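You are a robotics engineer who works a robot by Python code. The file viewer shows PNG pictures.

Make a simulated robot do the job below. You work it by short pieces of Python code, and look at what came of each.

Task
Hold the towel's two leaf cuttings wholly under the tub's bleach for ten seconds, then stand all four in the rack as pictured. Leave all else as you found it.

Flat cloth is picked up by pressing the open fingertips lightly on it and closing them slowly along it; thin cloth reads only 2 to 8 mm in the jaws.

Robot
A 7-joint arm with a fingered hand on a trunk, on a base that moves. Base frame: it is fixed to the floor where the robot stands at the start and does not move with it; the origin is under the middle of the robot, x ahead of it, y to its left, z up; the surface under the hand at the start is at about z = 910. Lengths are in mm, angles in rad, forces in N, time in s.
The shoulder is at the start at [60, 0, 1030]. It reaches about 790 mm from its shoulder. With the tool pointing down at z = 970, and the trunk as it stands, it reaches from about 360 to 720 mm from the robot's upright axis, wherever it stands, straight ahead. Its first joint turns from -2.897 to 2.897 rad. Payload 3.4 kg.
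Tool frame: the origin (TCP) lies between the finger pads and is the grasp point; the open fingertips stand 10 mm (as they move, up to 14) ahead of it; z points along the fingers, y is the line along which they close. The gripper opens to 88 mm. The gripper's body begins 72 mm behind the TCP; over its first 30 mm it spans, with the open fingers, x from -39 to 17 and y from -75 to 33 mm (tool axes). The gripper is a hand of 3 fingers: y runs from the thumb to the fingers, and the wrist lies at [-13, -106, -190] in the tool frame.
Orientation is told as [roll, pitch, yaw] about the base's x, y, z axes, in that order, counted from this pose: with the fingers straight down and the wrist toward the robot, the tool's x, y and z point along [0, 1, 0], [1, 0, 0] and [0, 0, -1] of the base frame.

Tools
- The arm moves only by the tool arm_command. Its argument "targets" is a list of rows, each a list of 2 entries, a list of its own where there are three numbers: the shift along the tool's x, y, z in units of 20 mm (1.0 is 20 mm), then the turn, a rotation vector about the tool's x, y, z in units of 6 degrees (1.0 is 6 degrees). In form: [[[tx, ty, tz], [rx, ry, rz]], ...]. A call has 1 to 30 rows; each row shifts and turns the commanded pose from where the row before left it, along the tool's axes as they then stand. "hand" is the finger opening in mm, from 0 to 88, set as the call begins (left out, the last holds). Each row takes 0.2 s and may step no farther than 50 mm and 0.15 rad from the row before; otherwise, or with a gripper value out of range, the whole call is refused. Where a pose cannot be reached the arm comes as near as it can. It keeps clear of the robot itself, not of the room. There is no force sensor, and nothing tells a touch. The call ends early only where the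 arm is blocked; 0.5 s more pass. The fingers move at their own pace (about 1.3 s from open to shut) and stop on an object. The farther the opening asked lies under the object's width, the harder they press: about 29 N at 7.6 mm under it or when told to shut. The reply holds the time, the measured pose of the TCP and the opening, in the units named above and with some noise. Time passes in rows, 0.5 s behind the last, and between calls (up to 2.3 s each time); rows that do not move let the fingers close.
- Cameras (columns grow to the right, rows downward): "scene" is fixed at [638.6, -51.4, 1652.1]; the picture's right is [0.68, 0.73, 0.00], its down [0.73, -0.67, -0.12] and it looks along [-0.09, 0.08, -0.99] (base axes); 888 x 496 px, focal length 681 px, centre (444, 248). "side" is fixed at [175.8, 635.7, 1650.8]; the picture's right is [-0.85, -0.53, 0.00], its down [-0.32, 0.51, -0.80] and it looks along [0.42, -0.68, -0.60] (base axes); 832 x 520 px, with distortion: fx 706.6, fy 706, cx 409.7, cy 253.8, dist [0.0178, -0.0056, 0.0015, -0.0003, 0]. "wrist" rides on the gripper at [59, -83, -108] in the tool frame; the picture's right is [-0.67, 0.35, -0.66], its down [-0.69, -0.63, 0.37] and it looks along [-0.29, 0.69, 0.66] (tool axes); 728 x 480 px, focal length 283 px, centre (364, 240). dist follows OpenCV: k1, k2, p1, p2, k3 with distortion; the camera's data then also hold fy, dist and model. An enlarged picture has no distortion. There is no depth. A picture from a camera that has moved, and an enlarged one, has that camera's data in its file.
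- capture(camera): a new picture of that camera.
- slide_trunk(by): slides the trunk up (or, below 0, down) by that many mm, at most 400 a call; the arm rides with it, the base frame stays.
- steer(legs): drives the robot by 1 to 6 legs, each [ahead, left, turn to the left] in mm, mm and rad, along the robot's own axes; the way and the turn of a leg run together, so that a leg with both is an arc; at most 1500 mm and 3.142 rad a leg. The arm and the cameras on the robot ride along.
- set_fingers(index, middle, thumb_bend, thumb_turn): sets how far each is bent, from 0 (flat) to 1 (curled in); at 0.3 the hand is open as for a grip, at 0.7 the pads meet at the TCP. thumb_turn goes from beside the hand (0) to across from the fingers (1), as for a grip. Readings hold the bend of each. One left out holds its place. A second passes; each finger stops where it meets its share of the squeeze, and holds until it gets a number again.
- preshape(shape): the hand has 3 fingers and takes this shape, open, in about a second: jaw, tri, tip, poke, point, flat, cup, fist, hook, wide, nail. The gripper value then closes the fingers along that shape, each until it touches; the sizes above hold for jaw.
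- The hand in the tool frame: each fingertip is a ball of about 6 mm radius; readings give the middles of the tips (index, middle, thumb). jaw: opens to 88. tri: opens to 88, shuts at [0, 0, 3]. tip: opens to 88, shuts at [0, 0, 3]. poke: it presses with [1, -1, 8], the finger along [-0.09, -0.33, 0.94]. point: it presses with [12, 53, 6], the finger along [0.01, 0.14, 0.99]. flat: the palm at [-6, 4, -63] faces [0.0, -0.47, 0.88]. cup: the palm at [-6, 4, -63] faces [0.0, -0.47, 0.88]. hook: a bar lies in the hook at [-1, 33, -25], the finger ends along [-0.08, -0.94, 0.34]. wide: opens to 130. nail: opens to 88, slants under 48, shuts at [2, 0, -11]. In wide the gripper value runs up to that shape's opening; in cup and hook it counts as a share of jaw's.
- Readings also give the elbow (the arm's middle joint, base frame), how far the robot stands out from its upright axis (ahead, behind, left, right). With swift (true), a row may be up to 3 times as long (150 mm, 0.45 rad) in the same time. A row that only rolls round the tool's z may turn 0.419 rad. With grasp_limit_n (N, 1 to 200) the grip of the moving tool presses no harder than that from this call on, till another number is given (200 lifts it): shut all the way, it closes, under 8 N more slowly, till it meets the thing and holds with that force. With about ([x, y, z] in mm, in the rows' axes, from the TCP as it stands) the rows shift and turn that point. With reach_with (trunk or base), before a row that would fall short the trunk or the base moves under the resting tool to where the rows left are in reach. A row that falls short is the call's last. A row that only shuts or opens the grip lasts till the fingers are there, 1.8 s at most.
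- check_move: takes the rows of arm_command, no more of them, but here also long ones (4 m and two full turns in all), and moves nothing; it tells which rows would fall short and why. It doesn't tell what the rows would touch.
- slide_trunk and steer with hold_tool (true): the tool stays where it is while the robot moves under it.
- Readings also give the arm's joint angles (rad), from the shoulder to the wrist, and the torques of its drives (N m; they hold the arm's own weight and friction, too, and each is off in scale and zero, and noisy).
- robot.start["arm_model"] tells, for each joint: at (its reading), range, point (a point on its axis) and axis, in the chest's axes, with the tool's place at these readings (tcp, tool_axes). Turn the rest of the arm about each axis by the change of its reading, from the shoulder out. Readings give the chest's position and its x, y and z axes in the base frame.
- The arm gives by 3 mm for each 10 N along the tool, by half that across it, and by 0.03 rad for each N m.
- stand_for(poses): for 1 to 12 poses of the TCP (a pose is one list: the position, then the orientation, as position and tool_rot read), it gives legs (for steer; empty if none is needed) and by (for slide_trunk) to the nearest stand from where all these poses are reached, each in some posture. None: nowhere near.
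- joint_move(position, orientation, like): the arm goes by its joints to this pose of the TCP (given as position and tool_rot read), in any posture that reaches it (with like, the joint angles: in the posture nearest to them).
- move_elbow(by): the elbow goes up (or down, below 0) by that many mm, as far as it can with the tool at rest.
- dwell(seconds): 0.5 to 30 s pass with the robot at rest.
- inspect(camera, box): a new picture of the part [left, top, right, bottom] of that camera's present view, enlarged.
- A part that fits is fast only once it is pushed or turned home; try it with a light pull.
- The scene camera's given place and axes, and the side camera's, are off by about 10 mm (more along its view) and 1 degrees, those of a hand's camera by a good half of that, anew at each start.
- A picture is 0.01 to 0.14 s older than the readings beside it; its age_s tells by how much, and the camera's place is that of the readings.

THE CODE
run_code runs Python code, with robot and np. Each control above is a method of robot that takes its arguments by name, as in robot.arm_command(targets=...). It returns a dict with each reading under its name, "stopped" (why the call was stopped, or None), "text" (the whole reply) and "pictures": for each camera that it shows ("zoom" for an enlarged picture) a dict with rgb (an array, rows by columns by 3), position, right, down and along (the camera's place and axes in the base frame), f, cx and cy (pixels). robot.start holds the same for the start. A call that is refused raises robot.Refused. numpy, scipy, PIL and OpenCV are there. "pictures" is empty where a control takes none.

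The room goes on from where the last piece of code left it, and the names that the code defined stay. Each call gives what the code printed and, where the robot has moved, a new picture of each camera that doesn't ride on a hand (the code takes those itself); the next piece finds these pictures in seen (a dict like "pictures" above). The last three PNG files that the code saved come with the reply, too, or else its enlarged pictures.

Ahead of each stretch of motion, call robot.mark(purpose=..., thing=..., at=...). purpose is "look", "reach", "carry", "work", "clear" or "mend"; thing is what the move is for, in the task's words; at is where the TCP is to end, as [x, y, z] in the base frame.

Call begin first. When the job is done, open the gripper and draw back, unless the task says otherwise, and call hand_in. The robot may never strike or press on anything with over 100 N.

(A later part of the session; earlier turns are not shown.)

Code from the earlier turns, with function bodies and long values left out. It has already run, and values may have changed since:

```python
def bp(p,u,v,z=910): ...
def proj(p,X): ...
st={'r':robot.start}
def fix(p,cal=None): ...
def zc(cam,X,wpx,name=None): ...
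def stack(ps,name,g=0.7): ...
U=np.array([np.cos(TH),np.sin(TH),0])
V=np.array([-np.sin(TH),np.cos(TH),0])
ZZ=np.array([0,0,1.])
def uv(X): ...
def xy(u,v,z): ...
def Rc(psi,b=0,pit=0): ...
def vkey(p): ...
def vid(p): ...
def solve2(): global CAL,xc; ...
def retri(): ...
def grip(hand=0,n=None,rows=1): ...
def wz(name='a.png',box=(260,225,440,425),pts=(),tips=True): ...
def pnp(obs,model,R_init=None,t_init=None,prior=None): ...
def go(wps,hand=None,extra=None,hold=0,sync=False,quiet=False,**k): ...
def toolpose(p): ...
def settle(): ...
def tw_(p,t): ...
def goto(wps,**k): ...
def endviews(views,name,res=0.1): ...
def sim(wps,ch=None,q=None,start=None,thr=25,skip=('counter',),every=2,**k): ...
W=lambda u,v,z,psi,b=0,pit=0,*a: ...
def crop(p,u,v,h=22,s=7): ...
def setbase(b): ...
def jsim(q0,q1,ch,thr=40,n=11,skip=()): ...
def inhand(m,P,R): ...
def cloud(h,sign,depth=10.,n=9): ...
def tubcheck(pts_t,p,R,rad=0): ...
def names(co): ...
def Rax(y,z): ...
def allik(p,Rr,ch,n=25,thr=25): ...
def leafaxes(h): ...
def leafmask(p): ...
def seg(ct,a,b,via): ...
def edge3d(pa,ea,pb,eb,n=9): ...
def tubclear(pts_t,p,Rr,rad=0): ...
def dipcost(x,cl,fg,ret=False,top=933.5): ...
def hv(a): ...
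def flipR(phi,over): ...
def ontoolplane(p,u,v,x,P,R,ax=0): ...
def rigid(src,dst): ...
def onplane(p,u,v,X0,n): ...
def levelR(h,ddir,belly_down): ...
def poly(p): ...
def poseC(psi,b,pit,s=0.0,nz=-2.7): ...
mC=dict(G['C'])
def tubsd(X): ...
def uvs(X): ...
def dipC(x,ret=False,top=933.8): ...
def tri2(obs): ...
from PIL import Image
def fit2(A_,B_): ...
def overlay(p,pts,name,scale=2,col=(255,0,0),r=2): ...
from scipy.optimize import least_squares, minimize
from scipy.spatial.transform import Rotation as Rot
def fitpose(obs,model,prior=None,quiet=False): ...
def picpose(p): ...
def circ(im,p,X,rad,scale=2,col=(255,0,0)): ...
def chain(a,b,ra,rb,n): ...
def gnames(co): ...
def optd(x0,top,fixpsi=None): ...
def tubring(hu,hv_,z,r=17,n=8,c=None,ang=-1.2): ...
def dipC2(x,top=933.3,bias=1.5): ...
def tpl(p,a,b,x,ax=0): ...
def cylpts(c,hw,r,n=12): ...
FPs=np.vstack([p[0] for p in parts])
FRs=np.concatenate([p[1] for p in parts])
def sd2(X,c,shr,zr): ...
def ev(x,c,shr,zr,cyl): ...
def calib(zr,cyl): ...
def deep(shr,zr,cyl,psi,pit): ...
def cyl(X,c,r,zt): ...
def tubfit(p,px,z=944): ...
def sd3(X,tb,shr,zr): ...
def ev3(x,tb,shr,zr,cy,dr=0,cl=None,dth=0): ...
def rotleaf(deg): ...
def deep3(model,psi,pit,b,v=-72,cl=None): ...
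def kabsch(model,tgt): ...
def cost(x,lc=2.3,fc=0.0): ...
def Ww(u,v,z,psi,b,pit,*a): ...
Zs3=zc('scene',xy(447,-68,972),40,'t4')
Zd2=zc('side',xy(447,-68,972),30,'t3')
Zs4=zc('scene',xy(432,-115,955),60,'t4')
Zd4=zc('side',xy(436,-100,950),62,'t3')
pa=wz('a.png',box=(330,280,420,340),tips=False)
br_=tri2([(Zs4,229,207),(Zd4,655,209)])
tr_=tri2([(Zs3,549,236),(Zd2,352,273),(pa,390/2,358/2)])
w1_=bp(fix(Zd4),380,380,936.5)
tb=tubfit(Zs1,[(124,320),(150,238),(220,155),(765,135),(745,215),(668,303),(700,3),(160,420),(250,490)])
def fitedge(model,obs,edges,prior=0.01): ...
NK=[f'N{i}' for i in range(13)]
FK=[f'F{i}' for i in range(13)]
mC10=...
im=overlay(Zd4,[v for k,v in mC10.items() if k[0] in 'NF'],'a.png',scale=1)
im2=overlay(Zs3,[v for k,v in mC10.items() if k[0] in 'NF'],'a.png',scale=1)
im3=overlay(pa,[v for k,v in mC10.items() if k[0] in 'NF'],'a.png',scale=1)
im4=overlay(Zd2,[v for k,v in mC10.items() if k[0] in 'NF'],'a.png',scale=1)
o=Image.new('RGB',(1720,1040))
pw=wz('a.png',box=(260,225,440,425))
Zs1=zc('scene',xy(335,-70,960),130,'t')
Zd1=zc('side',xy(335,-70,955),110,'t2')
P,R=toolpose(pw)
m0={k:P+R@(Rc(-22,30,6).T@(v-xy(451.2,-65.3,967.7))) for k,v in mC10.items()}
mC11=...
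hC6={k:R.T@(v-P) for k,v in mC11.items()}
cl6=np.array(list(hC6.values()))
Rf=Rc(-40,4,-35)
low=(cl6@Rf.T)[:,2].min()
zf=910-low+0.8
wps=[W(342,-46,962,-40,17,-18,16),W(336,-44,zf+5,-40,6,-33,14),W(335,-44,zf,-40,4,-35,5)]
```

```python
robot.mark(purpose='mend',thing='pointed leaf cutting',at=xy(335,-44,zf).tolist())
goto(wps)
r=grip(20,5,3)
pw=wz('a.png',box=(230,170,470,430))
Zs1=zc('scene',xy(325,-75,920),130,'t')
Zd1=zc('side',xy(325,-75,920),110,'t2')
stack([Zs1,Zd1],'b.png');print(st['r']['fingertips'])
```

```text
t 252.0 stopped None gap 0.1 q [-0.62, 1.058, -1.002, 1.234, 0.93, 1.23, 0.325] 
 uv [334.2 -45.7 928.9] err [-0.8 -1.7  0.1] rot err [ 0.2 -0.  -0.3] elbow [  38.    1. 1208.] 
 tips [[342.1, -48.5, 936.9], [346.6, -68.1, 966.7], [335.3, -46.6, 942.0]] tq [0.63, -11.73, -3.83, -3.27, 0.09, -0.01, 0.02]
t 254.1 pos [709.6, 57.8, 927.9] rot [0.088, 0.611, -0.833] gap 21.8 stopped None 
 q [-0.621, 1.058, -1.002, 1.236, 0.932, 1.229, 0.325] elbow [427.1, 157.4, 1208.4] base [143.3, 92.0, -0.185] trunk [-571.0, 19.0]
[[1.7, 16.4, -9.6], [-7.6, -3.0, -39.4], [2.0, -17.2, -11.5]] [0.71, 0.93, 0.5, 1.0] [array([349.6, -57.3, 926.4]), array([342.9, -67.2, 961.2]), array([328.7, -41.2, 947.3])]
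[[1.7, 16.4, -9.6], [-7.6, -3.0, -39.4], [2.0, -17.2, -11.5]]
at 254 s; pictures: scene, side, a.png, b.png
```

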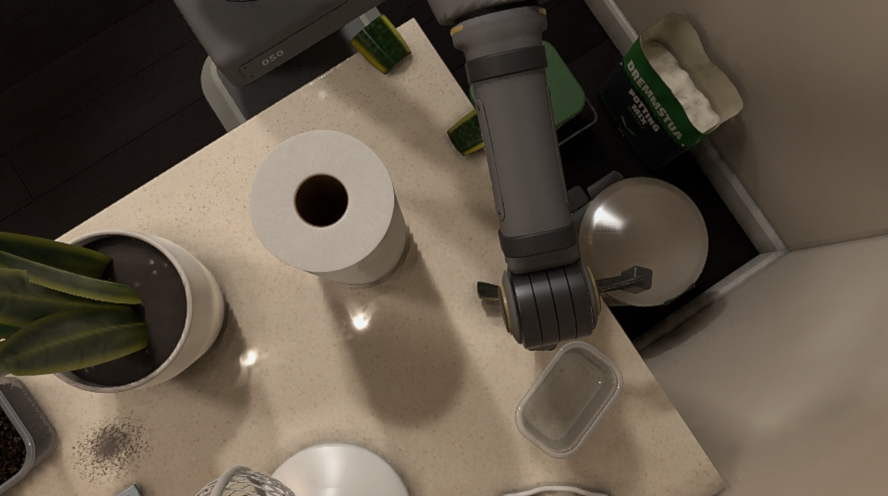

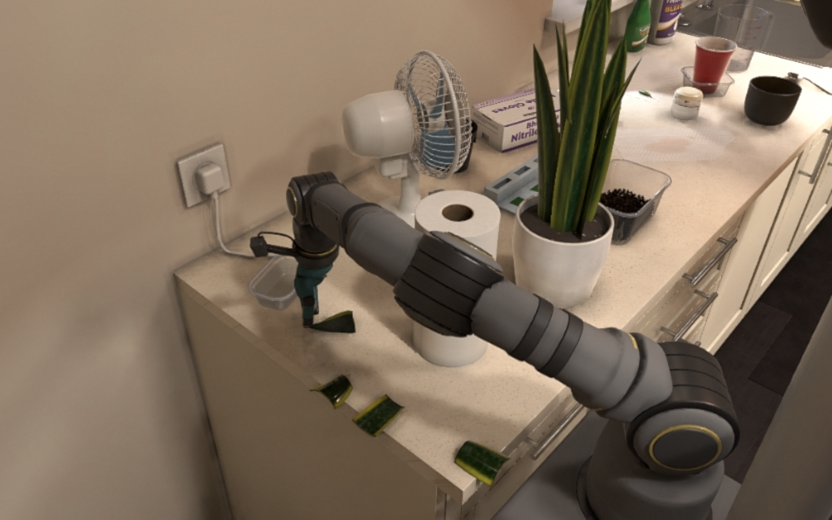

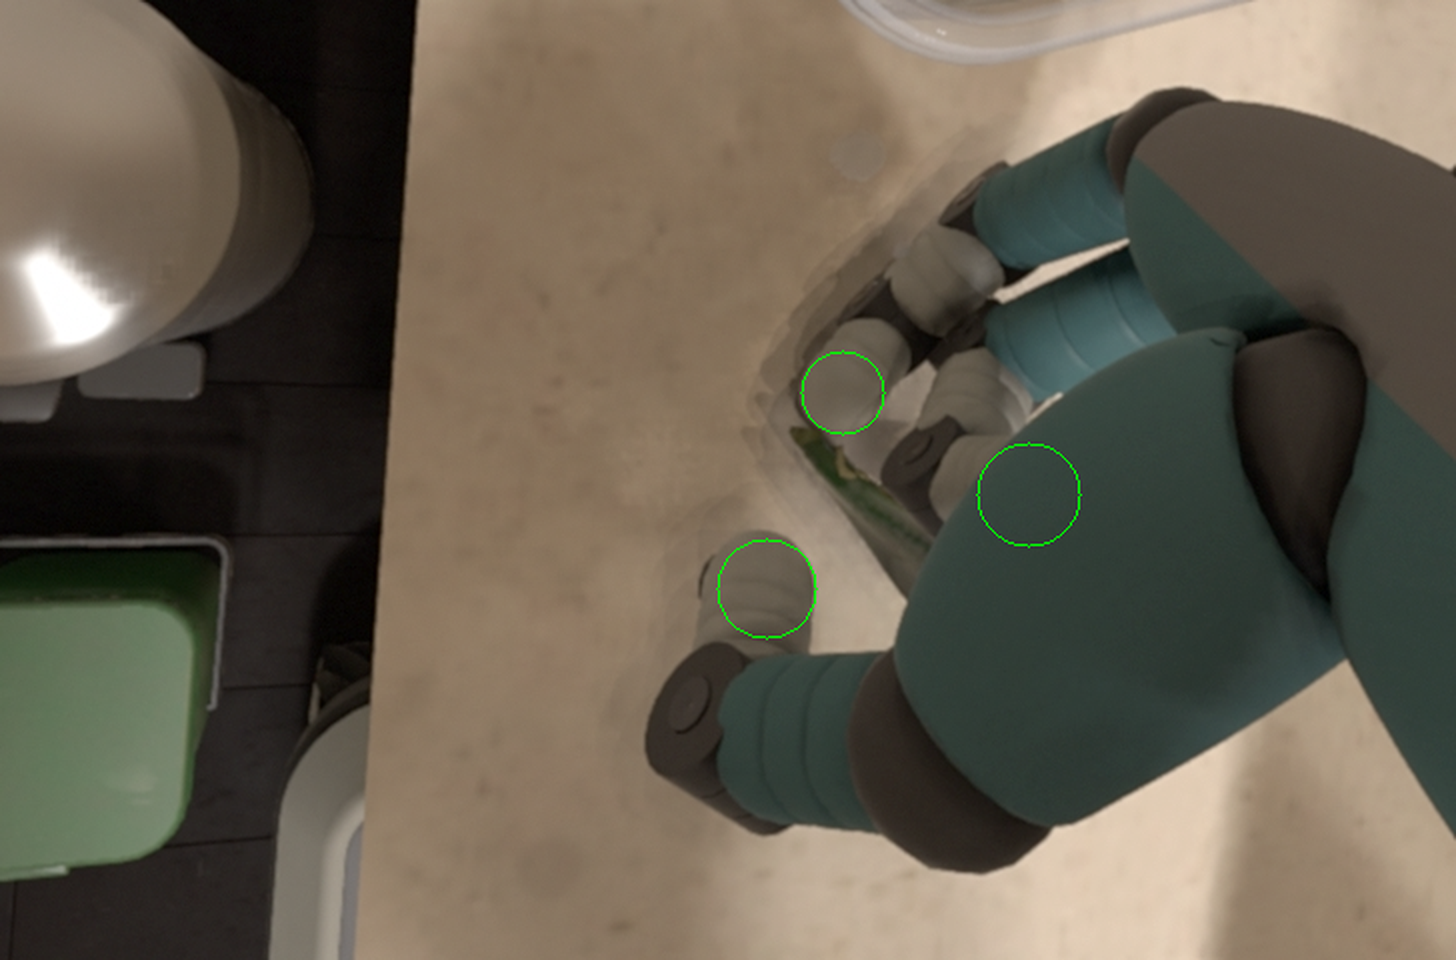

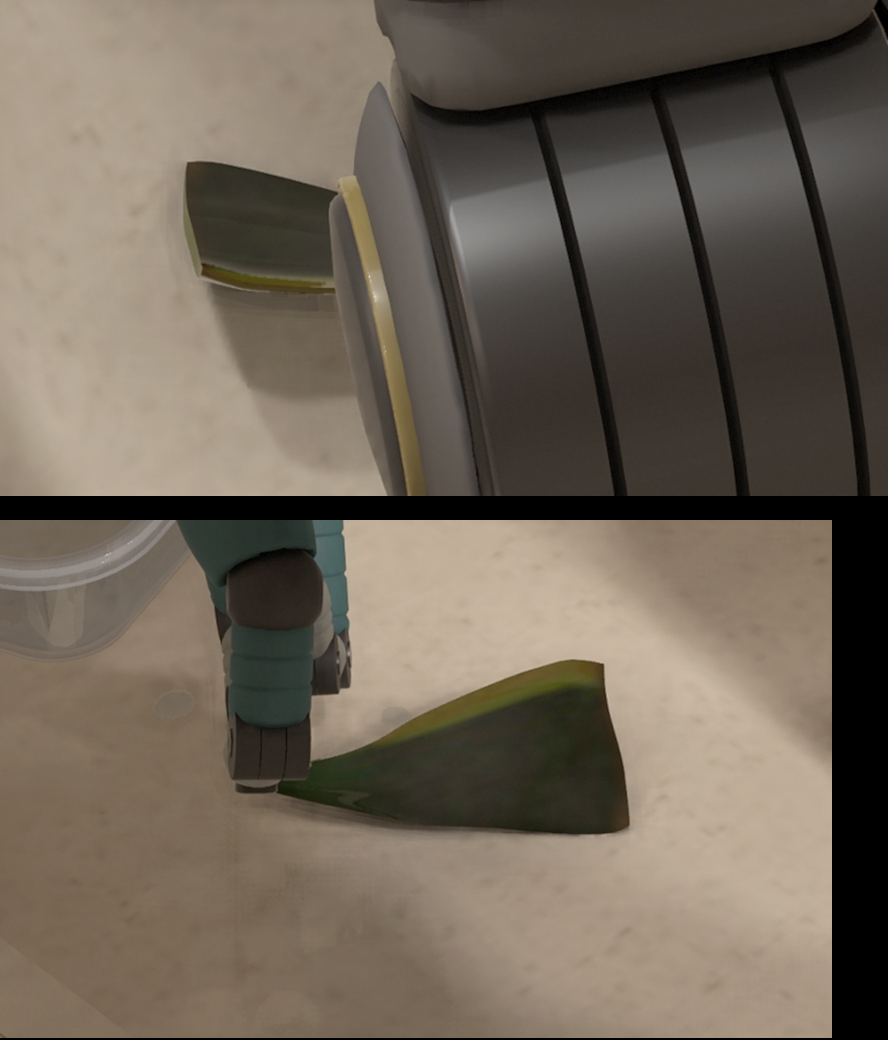

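```python
Zs1=zc('scene',xy(300,-95,920),70,'t')
Zd1=zc('side',xy(312,-80,920),70,'t2')
stack([Zs1,Zd1],'b.png')
pa=wz('a.png',box=(340,260,430,330),tips=False)
```

```text
at 254 s; pictures: b.png, a.png
```

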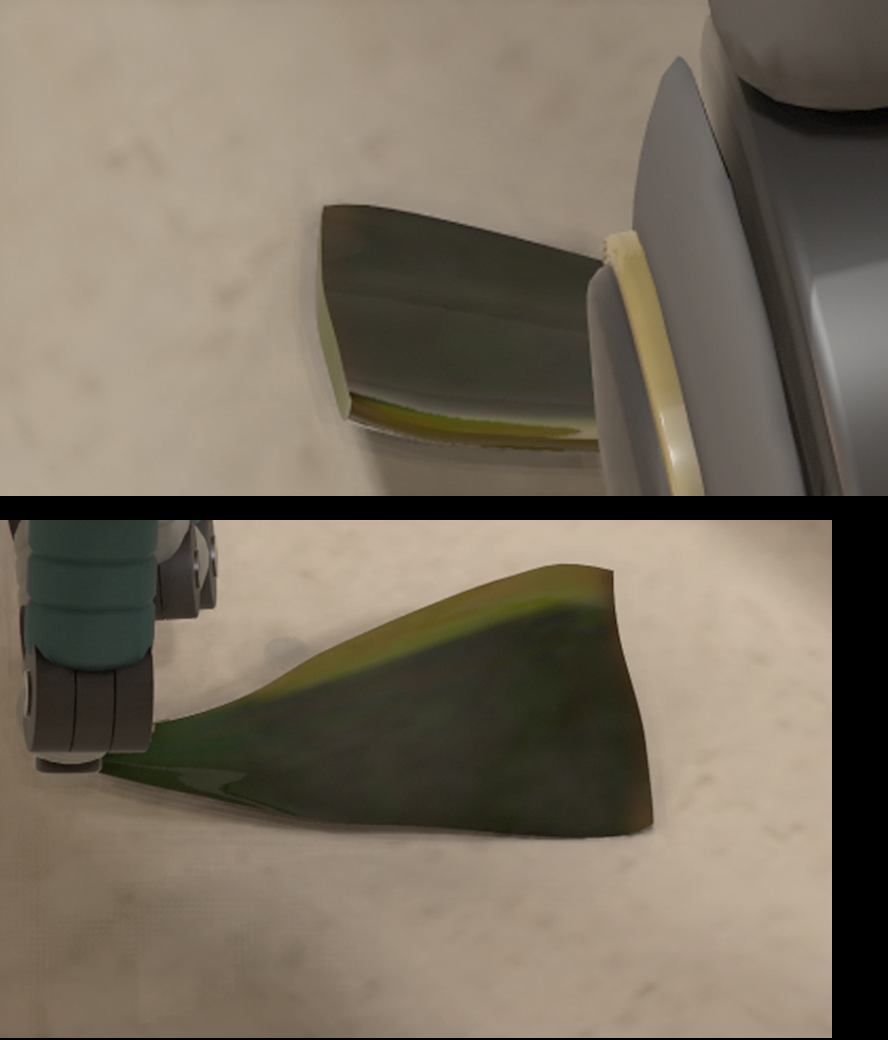

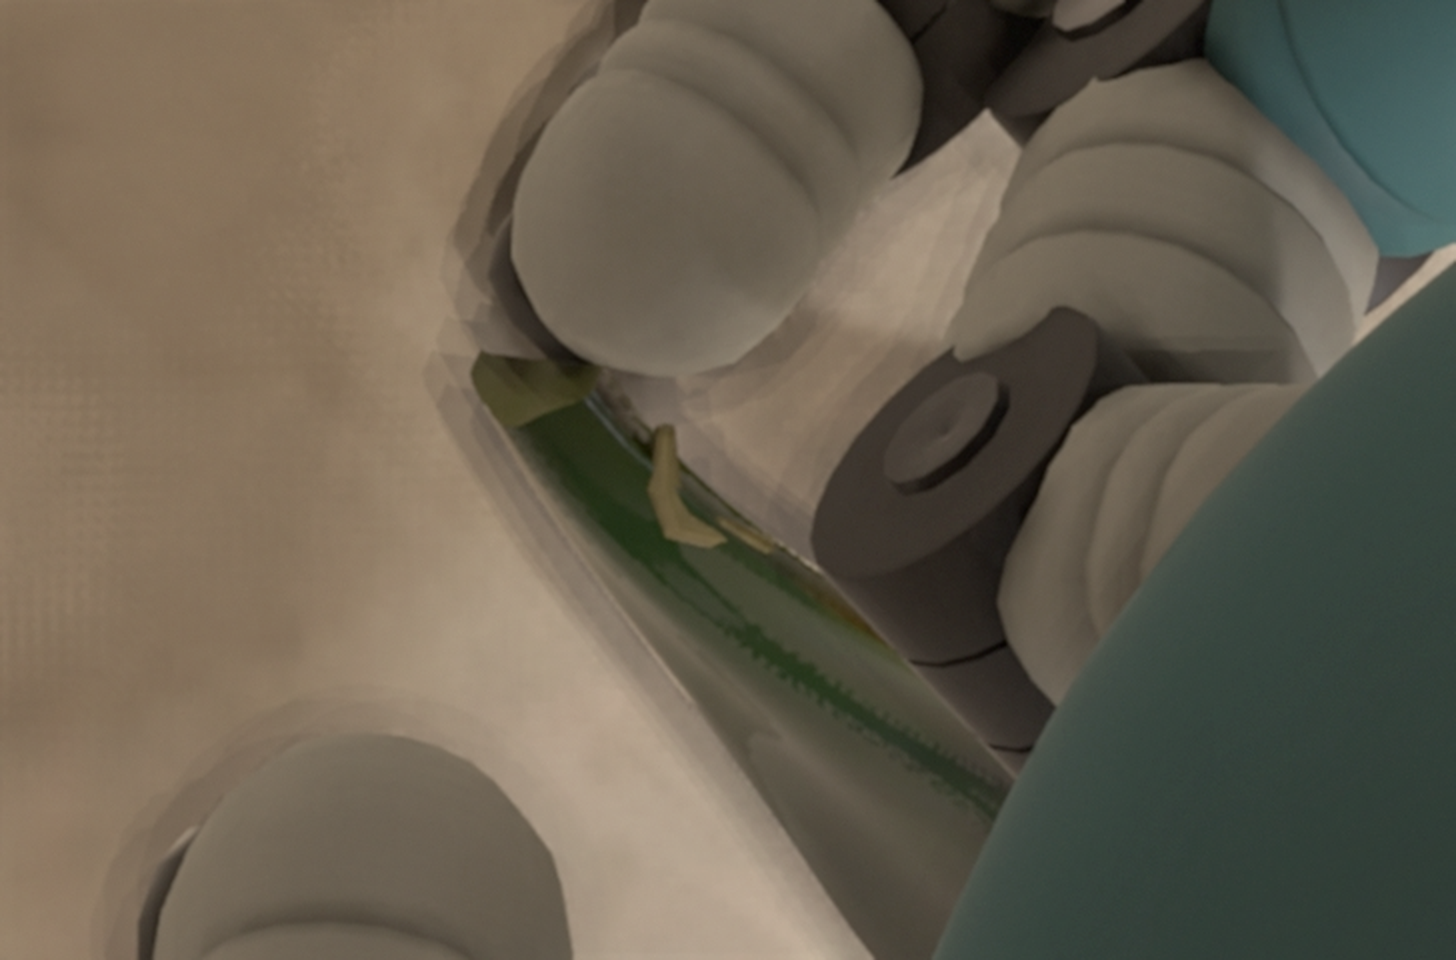

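```python
bl_=tri2([(Zs1,323,206),(Zd1,653,305)]);br_=tri2([(Zs1,349,418),(Zd1,613,51)]);tl_=tri2([(pa,515/2,427/2),(Zd1,100,250)])
print(uv(bl_),uv(br_),uv(tl_))
tl_=bp(fix(Zd1),100,250,915);print(uv(tl_),uv(bp(fix(pa),515/2,427/2,915)))
Aa=np.array([uv(mC[k])[:2] for k in ('bl','tl')]);Bb=np.array([uv(bl_)[:2],uv(tl_)[:2]])
th,Q2,t2=fit2(Aa,Bb);mC12={k:xy(*(Q2@uv(v)[:2]+t2),v[2]) for k,v in mC.items()}
print(np.degrees(th),{k:uv(mC12[k]).round(1).tolist() for k in ('bl','br','tl','N2','F2','N1','F1')})
```

```text
[ 291.2 -101.1  910.7] [ 307.3 -111.1  937.7] [341.  -52.9 922. ]
[347.1 -57.4 915. ] [339.7 -55.3 915. ]
-15.82279992969309 {'bl': [290.2, -101.9, 911.9], 'br': [316.3, -121.4, 917.4], 'tl': [348.1, -56.6, 913.6], 'N2': [294.9, -95.3, 910.9], 'F2': [323.8, -115.2, 916.0], 'N1': [291.9, -98.7, 911.5], 'F1': [320.0, -118.8, 917.1]}
at 254 s; pictures: none, as the robot has not moved
```

```python
wps=[W(340,-38,936,-40,4,-32,9),W(333,-52,966,-36,4,-16,22),W(314,-96,958,-30,4,6,24),W(310,-103,936,-29,4,9,14)]
sim(wps,every=3,thr=45)
robot.mark(purpose='reach',thing='pointed leaf cutting',at=xy(310,-103,936).tolist())
goto(wps,hand=44)
pw=wz('a.png',box=(230,170,470,430))
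Zs1=zc('scene',xy(322,-80,915),100,'t')
Zd1=zc('side',xy(322,-80,915),90,'t2')
stack([Zs1,Zd1],'b.png');print(st['r']['fingertips'])
```

```text
0 [-0.64, 1.05, -1.01, 1.25, 0.93, 1.22, 0.33] e0 [  38.    4. 1211.] [ 332.  -78. 1145.] {'tub': (-1, 'hand9'), 'cab': (33, 'hand10')}
3 [-0.89, 0.94, -1.15, 1.5, 0.86, 0.96, 0.29] e0 [  -6.   37. 1240.] [ 287.  -49. 1173.] {'tub': (21, 'hand10')}
6 [-1.15, 0.81, -1.24, 1.92, 0.91, 0.42, 0.08] e0 [ -57.   54. 1269.] [ 210.  -52. 1145.] {'roll': (37, 'hand0')}
9 [-1.07, 0.68, -1.05, 2.07, 0.98, 0.06, -0.09] e0 [ -56.   29. 1289.] [ 181.  -59. 1106.] {'roll': (24, 'hand2')}
rows 10 maxerr 0.0 max dq [0.1 0.1 0.1 0.1 0.  0.2 0.1] worst {'tub': (-1, 'hand9', 0), 'cab': (33, 'hand10', 0), 'roll': (24, 'hand2', 9)} end [-1.07, 0.68, -1.05, 2.07, 0.98, 0.06, -0.09]
t 256.8 stopped None gap 43.5 q [-1.061, 0.688, -1.038, 2.063, 0.991, 0.056, -0.106] 
 uv [ 311.3 -102.1  935.3] err [ 1.3  0.9 -0.7] rot err [-0.2 -0.1  0.2] elbow [ -54.   28. 1289.] 
 tips [[333.3, -115.7, 949.6], [298.3, -106.6, 973.1], [284.6, -87.7, 941.9]] tq [0.5, -7.87, -3.2, -3.02, -0.05, -0.6, -0.04]
[[-0.4, 27.8, -10.0], [-7.6, -3.0, -39.4], [0.2, -28.9, -11.3]]
at 257 s; pictures: scene, side, a.png, b.png
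```

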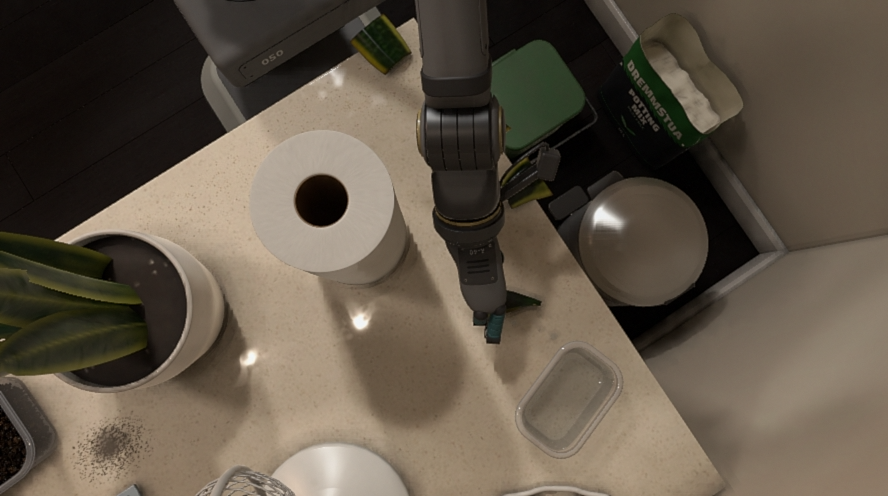

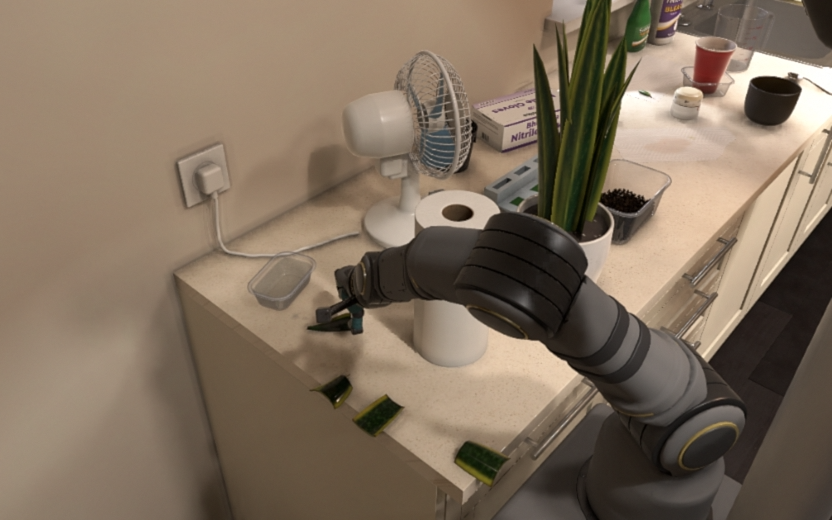

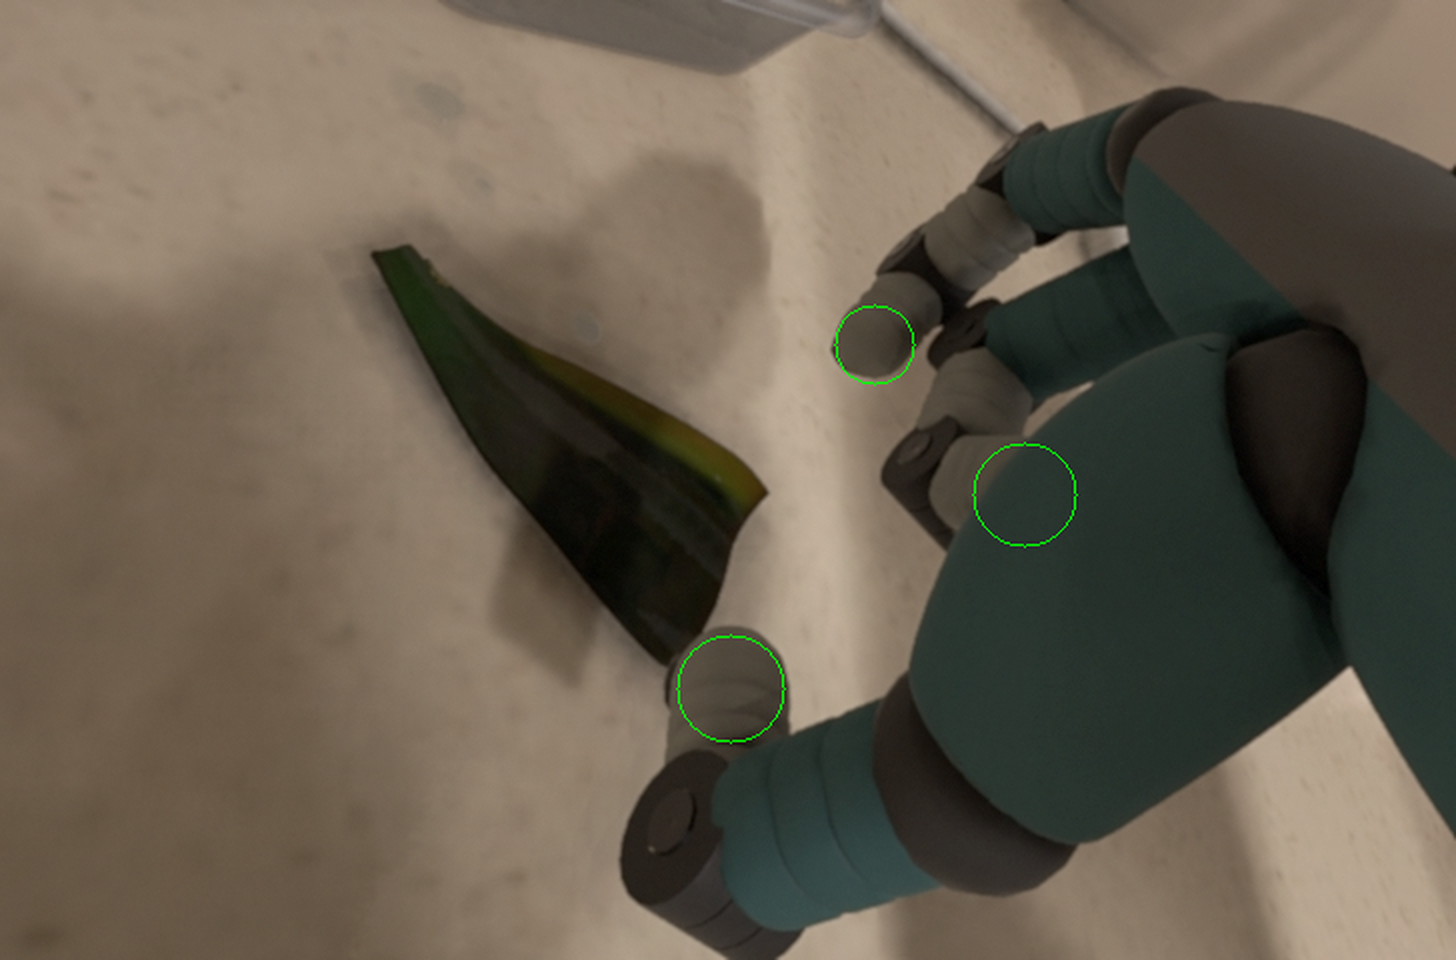

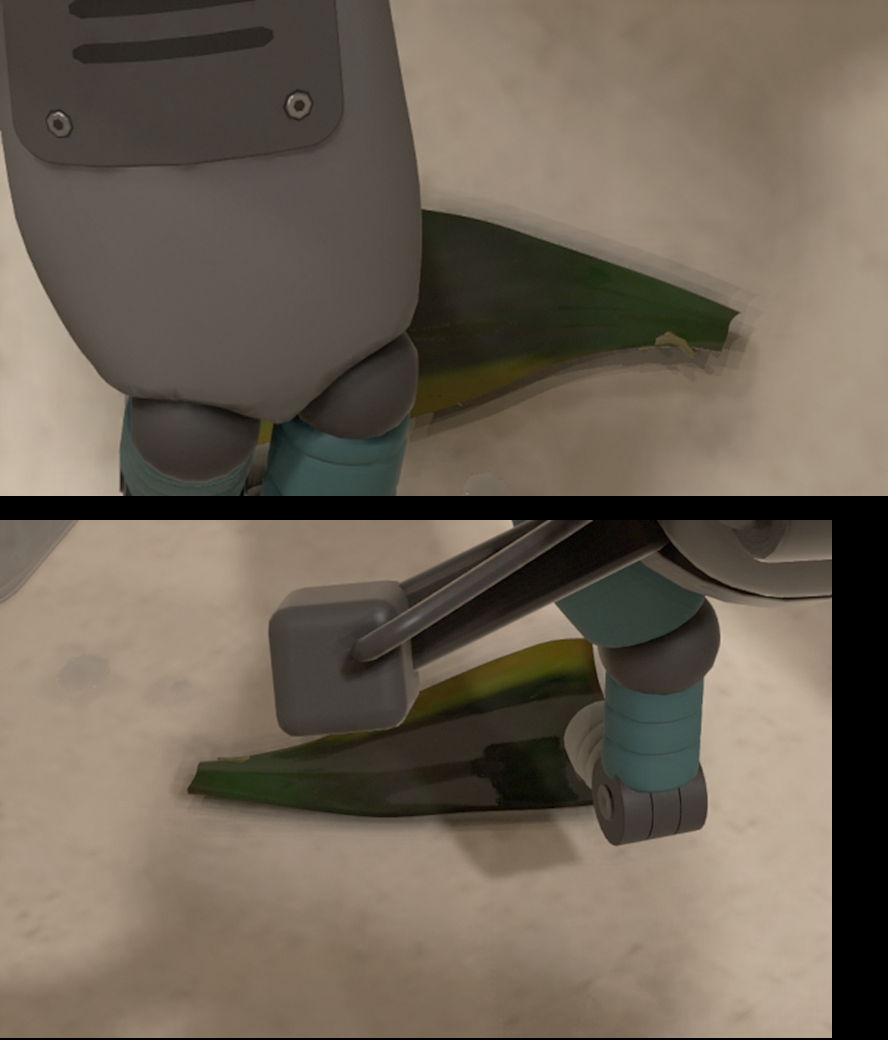

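```python
fw=fix(pw)
got={'tl':uv(bp(fw,372/2,253/2,913.6)),'tr':uv(bp(fw,411/2,245/2,915.3)),'br':uv(bp(fw,768/2,492/2,917.4))}
Aa=np.array([uv(mC[k])[:2] for k in got]);Bb=np.array([got[k][:2] for k in got])
th,Q2,t2=fit2(Aa,Bb);print(np.degrees(th),Aa@Q2.T+t2-Bb)
mC12={k:xy(*(Q2@uv(v)[:2]+t2),v[2]) for k,v in mC.items()}
print({k:uv(mC12[k]).round(1).tolist() for k in ('bl','br','tl','N2','F2')},'scene tl',uv(bp(fix(Zs1),740,312,913.6)))
psiC=-18+np.degrees(th);Rg=Rc(psiC,4,7)
mid=(mC12['N2']+mC12['F2'])/2
Pg=mid-Rg@np.array([1.0,-0.8,-6]);Pg=xy(*uv(Pg)[:2],908.3)
print('grasp',uv(Pg),psiC,{k:(Rg.T@(mC12[k]-Pg)).round(1).tolist() for k in ('bl','br','N2','F2','tl')})
print('tips z',[uv(Pg+Rg@np.array(t))[2] for t in ((0,27.8,-10),(0,-28.9,-11.3),(1,19,-10),(1,-21,-11.2))])
g=uv(Pg)
wpsG=[W(*g,psiC,4,7,8)]
wpsB=[W(g[0],g[1],930,psiC,4,7,8),W(g[0]+2,g[1]+25,975,psiC+3,4,7,24),Ww(175,-45,1190,-5,4,4),Ww(105,-85,1240,30,4,4),Ww(62,-180,1235,62,4,5),Ww(42,-255,1170,80,4,7),W(33,-150,935,80,4,7,28),W(33,-150,909,80,4,7,9)]
for w in wpsB: print(uv(w[0]))
sim(wpsG+wpsB,every=3,thr=45)
```

```text
-9.987477411452046 [[-0.1  0. ]
 [ 0.2  0.2]
 [-0.1 -0.2]]
{'bl': [295.9, -104.5, 911.9], 'br': [323.9, -121.4, 917.4], 'tl': [349.0, -53.6, 913.6], 'N2': [299.9, -97.5, 910.9], 'F2': [330.8, -114.4, 916.0]} scene tl [348.5 -53.6 913.6]
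grasp [ 316.4 -107.2  908.3] -27.987477411452048 {'bl': [-7.0, -18.7, -6.4], 'br': [-8.4, 14.3, -8.0], 'N2': [1.0, -18.7, -4.8], 'F2': [0.9, 16.9, -5.6], 'tl': [62.8, 3.7, -0.4]}
tips z [np.float64(921.5809984185221), np.float64(915.975005906941), np.float64(920.5809171051404), np.float64(916.906172103672)]
[ 316.4 -107.2  930. ]
[318.4 -82.2 975. ]
[ 295.8  -29.8 1009.2]
[ 195.2   -3.3 1059.2]
[  96.8  -60.2 1056.3]
[  39.5 -124.2  995.7]
[  33. -150.  935.]
[  33. -150.  909.]
0 [-1.03, 0.68, -1.01, 2.06, 0.99, 0.05, -0.12] e0 [ -52.   26. 1289.] [ 183.  -60. 1101.] {'roll': (24, 'hand1'), 'tub': (42, 'hand10')}
3 [-0.86, 0.66, -0.83, 2.03, 0.97, -0.0, -0.16] e0 [ -33.    6. 1289.] [ 191.  -68. 1084.] {'roll': (17, 'hand0'), 'tub': (33, 'hand10')}
6 [-1.0, 0.67, -1.01, 2.02, 0.97, 0.11, -0.13] e0 [ -48.   21. 1290.] [ 192.  -66. 1110.] {'roll': (19, 'hand0'), 'tub': (37, 'hand10')}
9 [-1.21, 0.56, -1.19, 2.02, 0.86, 0.25, -0.19] e0 [ -85.   16. 1312.] [ 183.  -48. 1165.] {'roll': (40, 'hand0')}
12 [-1.36, 0.19, -1.26, 2.12, 0.66, 0.29, -0.45] e0 [-124.  -61. 1352.] [ 151.  -58. 1204.] {}
15 [-1.23, -0.32, -1.01, 2.25, -0.01, 0.39, -0.29] e0 [-164. -182. 1351.] [ 109.  -82. 1236.] {}
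18 [-1.19, -0.73, -1.05, 2.36, -0.15, 0.65, -0.65] e0 [-202. -272. 1304.] [  76. -146. 1237.] {'roll': (28, 'hand2')}
21 [-1.1, -1.06, -1.21, 2.44, -0.28, 0.99, -1.06] e0 [-242. -323. 1237.] [  51. -220. 1201.] {'roll': (17, 'hand2')}
24 [-1.05, -1.18, -1.53, 2.45, -0.48, 1.09, -1.37] e0 [-260. -336. 1199.] [  37. -274. 1124.] {'roll': (41, 'hand2')}
27 [-1.08, -1.2, -1.68, 2.44, -0.57, 1.02, -1.42] e0 [-254. -343. 1189.] [  35. -281. 1088.] {'pot': (42, 'hand0')}
28 [-1.09, -1.2, -1.7, 2.44, -0.58, 1.01, -1.43] e0 [-252. -344. 1188.] [  35. -281. 1083.] {'pot': (40, 'hand0')}
rows 29 maxerr 0.0 max dq [0.1 0.2 0.1 0.1 0.4 0.1 0.2] worst {'roll': (17, 'hand0', 3), 'tub': (32, 'hand10', 4), 'pot': (40, 'hand0', 28)} end [-1.09, -1.2, -1.7, 2.44, -0.58, 1.01, -1.43]
at 257 s; pictures: none, as the robot has not moved
```

```python
robot.mark(purpose='reach',thing='pointed leaf cutting',at=xy(316.2,-107.1,906.3).tolist())
goto([W(316.2,-107.1,916,psiC,3,4.5,12),W(316.2,-107.1,906.3,psiC,3,4.5,4)])
pw=wz('a.png',box=(230,170,470,430))
fw=fix(pw);P,R=toolpose(pw)
overlay(pw,[v for k,v in mC12.items() if k[0] in 'NF'],'a.png');print(uv(P))
```

```text
t 258.5 stopped None gap 43.5 q [-0.899, 0.721, -0.909, 1.988, 0.984, 0.11, -0.147] 
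 uv [ 315.  -107.   910.3] err [-1.2  0.1  4. ] rot err [ 0.1  0.1 -0.1] elbow [ -33.   18. 1281.] 
 tips [[338.3, -120.6, 922.3], [305.2, -112.7, 948.9], [288.7, -93.3, 919.3]] tq [0.03, -6.42, -2.74, -2.17, -0.06, -0.16, -0.01]
[ 315.  -107.   910.3]
at 258 s; pictures: scene, side, a.png
```

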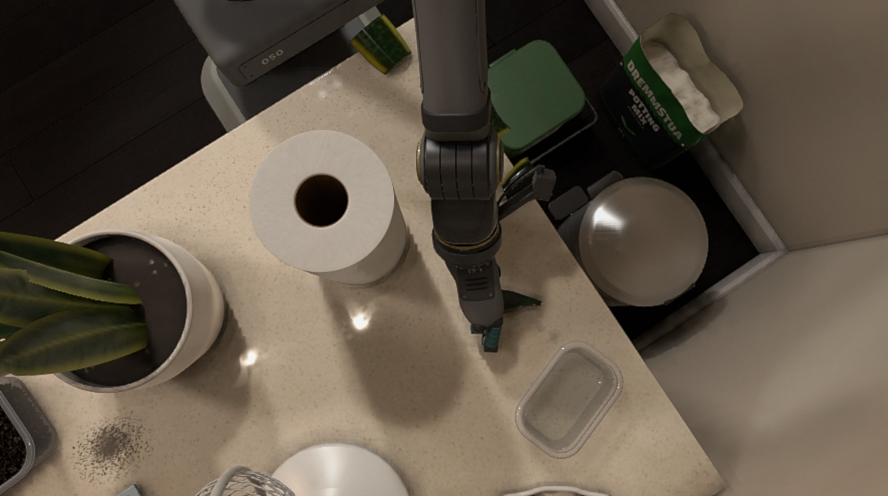

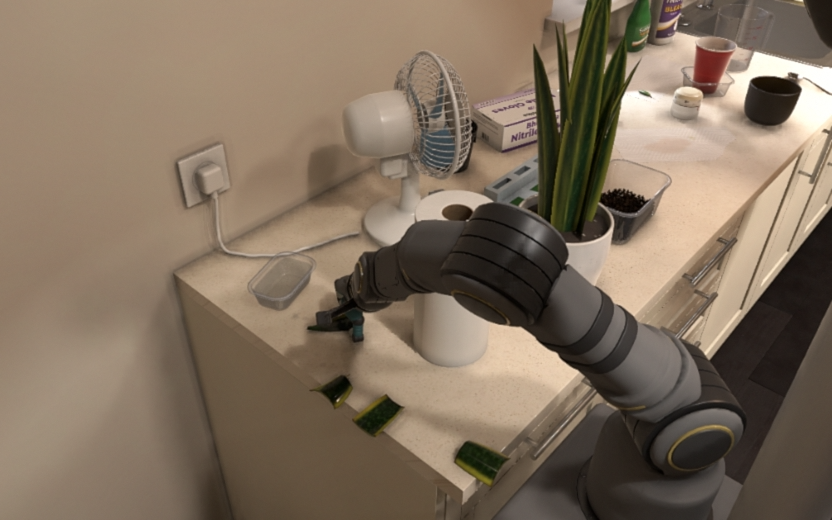

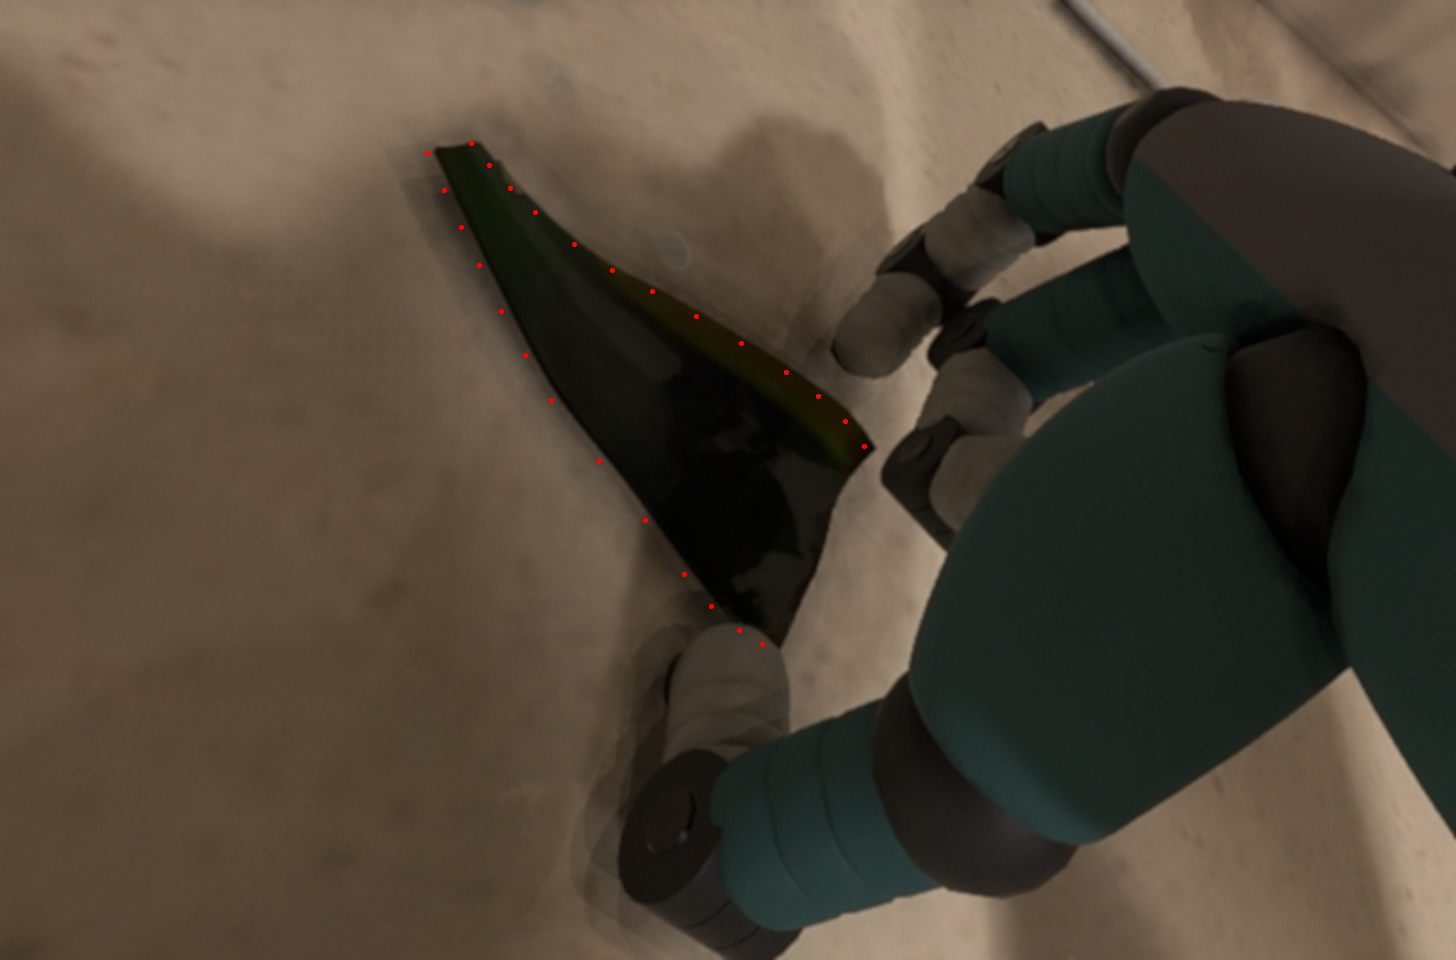

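```python
r=grip(20,5,3)
robot.mark(purpose='carry',thing='pointed leaf cutting',at=xy(316,-107,926).tolist())
goto([W(315.5,-107,928,psiC,3,4.5,7)])
pw=wz('a.png',box=(230,170,470,430))
Zs1=zc('scene',xy(330,-80,930),100,'t')
Zd1=zc('side',xy(330,-80,930),90,'t2')
stack([Zs1,Zd1],'b.png');print(st['r']['fingertips'])
```

```text
t 259.8 pos [679.5, 0.1, 906.5] rot [0.054, -0.079, -0.675] gap 29.4 stopped None 
 q [-0.894, 0.721, -0.902, 1.988, 0.986, 0.101, -0.148] elbow [361.5, 187.8, 1281.2] base [143.3, 92.0, -0.185] trunk [-571.0, 19.0]
[[2.3, 20.5, -11.2], [-7.1, -3.4, -46.8], [1.0, -19.9, -12.0]] [0.68, 0.99, 0.5, 1.0] [array([ 332.7, -116.4,  919.4]), array([ 303.9, -113.7,  952.4]), array([296.6, -98.4, 916.9])]
t 261.0 stopped None gap 28.9 q [-0.984, 0.721, -1.018, 1.99, 0.953, 0.176, -0.105] 
 uv [ 315.9 -106.6  928.6] err [0.4 0.4 0.6] rot err [ 0. -0.  0.] elbow [ -42.   25. 1280.] 
 tips [[334.0, -114.3, 941.4], [305.2, -111.7, 974.5], [297.8, -96.5, 939.0]] tq [-0.31, -7.59, -3.84, -3.55, -0.06, -0.42, 0.03]
[[2.3, 20.5, -11.2], [-7.1, -3.4, -46.8], [1.0, -19.9, -12.0]]
at 261 s; pictures: scene, side, a.png, b.png
```

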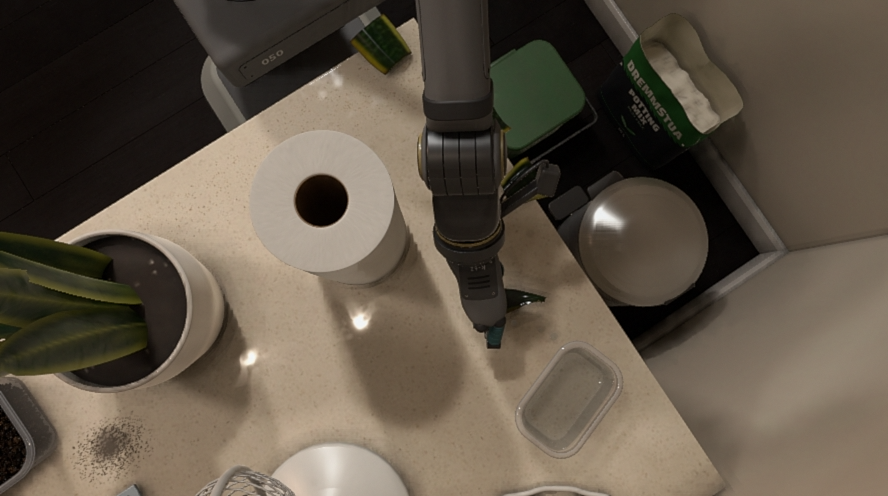

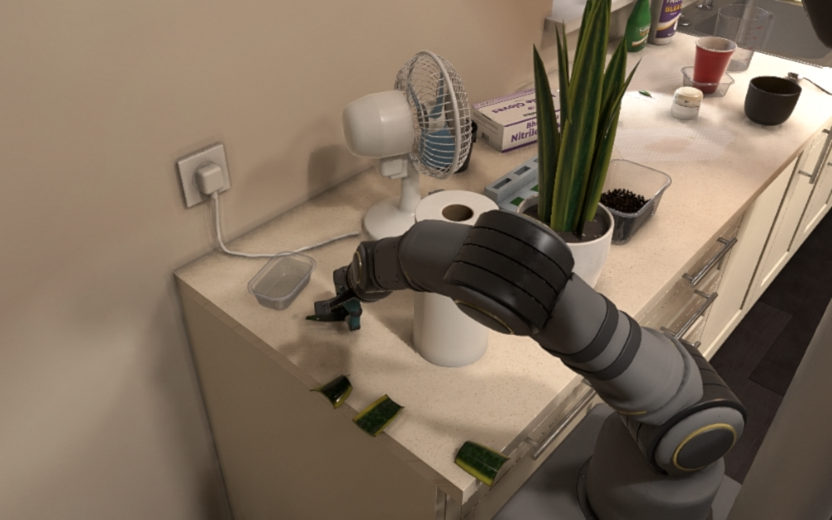

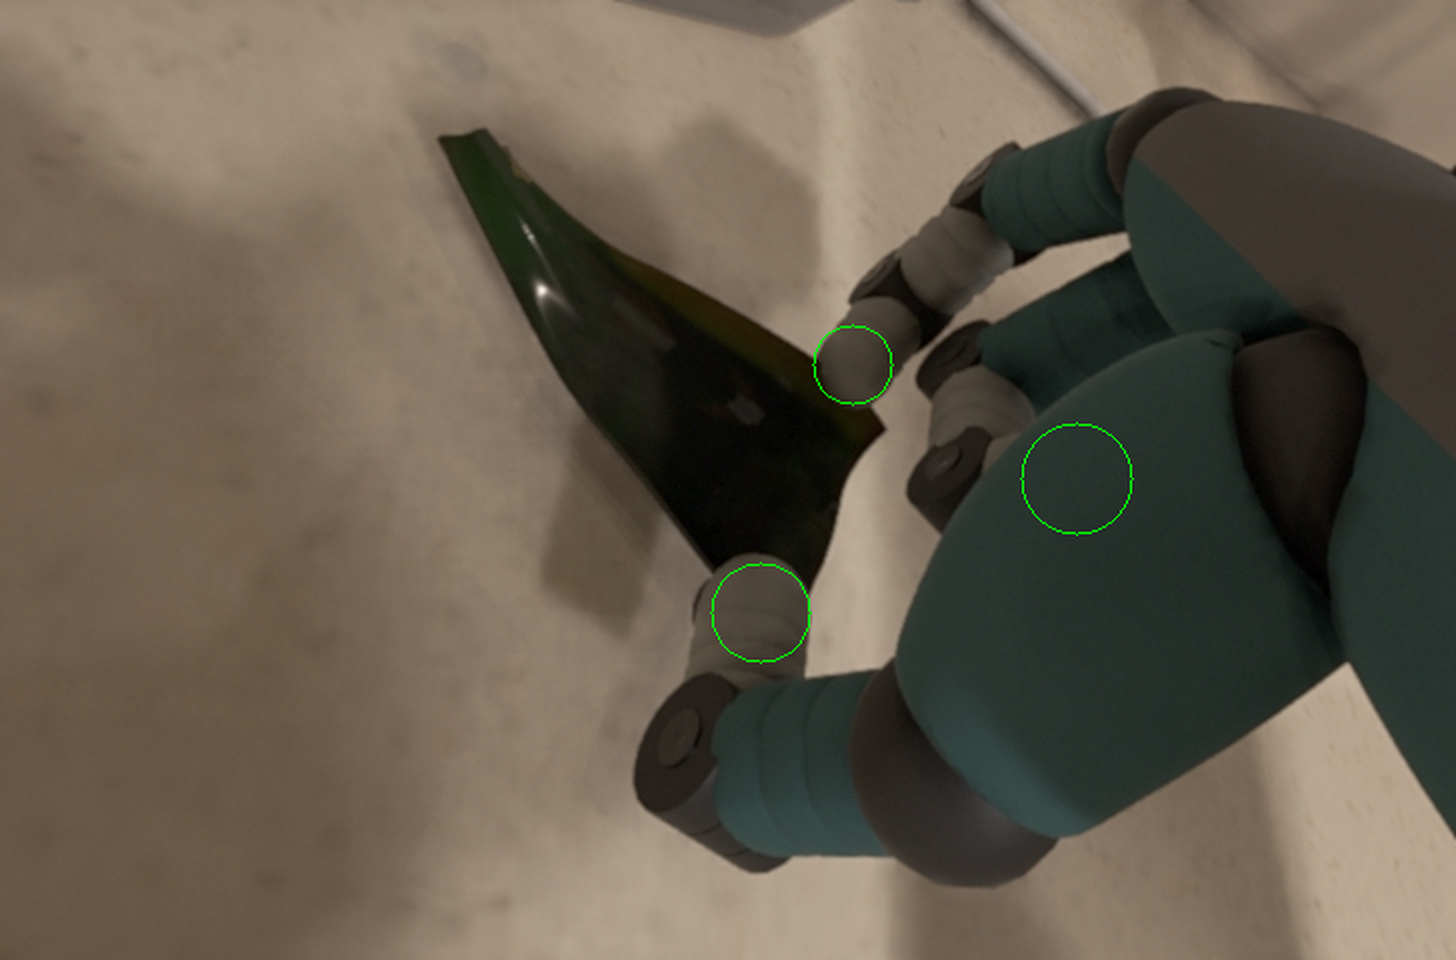

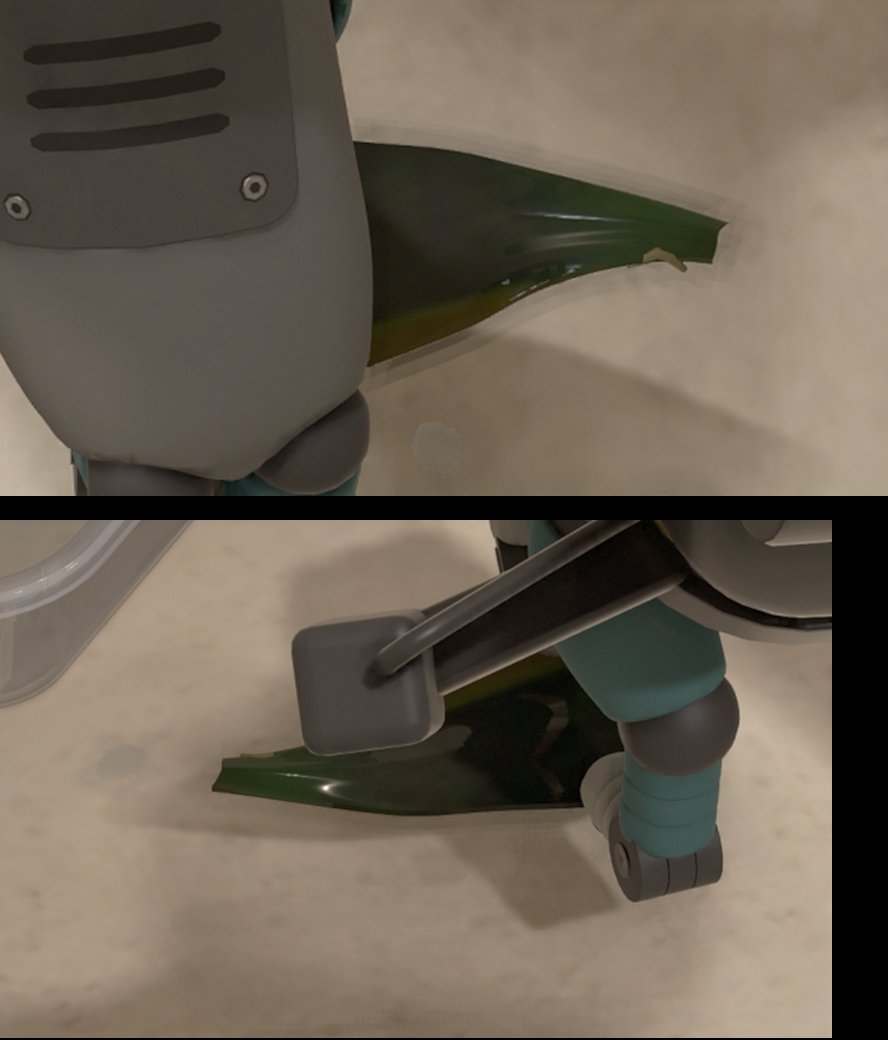

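```python
P,R=toolpose(pw)
m0={k:v+np.array([0,0,21.]) for k,v in mC12.items()}
mC13=fitedge(m0,[(Zs1,'tl',727,223),(Zs1,'tr',712,264),(Zd1,'tl',212,271),(Zd1,'tr',223,238),(pw,'tl',438/2,137/2),(pw,'tr',486/2,128/2),(pw,'br',886/2,429/2)],[(Zs1,NK,380,142),(Zs1,FK,380,363),(Zd1,NK,560,288),(Zd1,NK,400,295),(Zd1,FK,520,145),(pw,NK,700/2,552/2),(pw,FK,780/2,338/2)])
hC7={k:R.T@(v-P) for k,v in mC13.items()}
print({k:hC7[k].round(1).tolist() for k in ('bl','br','tl','tr','N2','F2','k2','k8')})
ax=(hC7['tl']+hC7['tr'])/2-(hC7['bl']+hC7['br'])/2
for psi,b,pit in ((90,3,6),(94,3,6)):
    Rs_=Rc(psi,b,pit);d=Rs_@ax;print(psi,np.degrees(np.arctan2(d@V,d@U)),'tip',(np.c_[U,V,ZZ].T@Rs_@((hC7['tl']+hC7['tr'])/2)).round(1),{k:round(float((Rs_@hC7[k])[2]),1) for k in ('N2','k2','k6','k9','F2','tl')})
```

```text
res [0.1, 0.2, -0.1, 0.0, 0.1, -0.9, -0.2, -0.4, -0.5, 0.9, -0.9, 0.7, -0.7, 1.1, 0.3, -0.9, -1.0, -0.8, -2.4, 1.3, 1.2] shift [-0.9  1.8  2.5] rot [ 0.7 -2.8  3.5]
{'bl': [-7.7, -17.7, -6.6], 'br': [-7.3, 15.1, -10.5], 'tl': [63.5, 0.8, -6.5], 'tr': [60.9, 5.5, -8.0], 'N2': [0.4, -18.1, -5.5], 'F2': [2.2, 17.2, -8.9], 'k2': [1.5, 4.7, -3.5], 'k8': [43.2, 1.7, -3.1]}
90 176.2572784948544 tip [-61.7   2.3  10.8] {'N2': 3.6, 'k2': 4.0, 'k6': 5.1, 'k9': 5.8, 'F2': 10.7, 'tl': 9.8}
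94 -179.74272150514557 tip [-61.7  -2.   10.8] {'N2': 3.6, 'k2': 4.0, 'k6': 5.1, 'k9': 5.8, 'F2': 10.7, 'tl': 9.8}
at 261 s; pictures: none, as the robot has not moved
```

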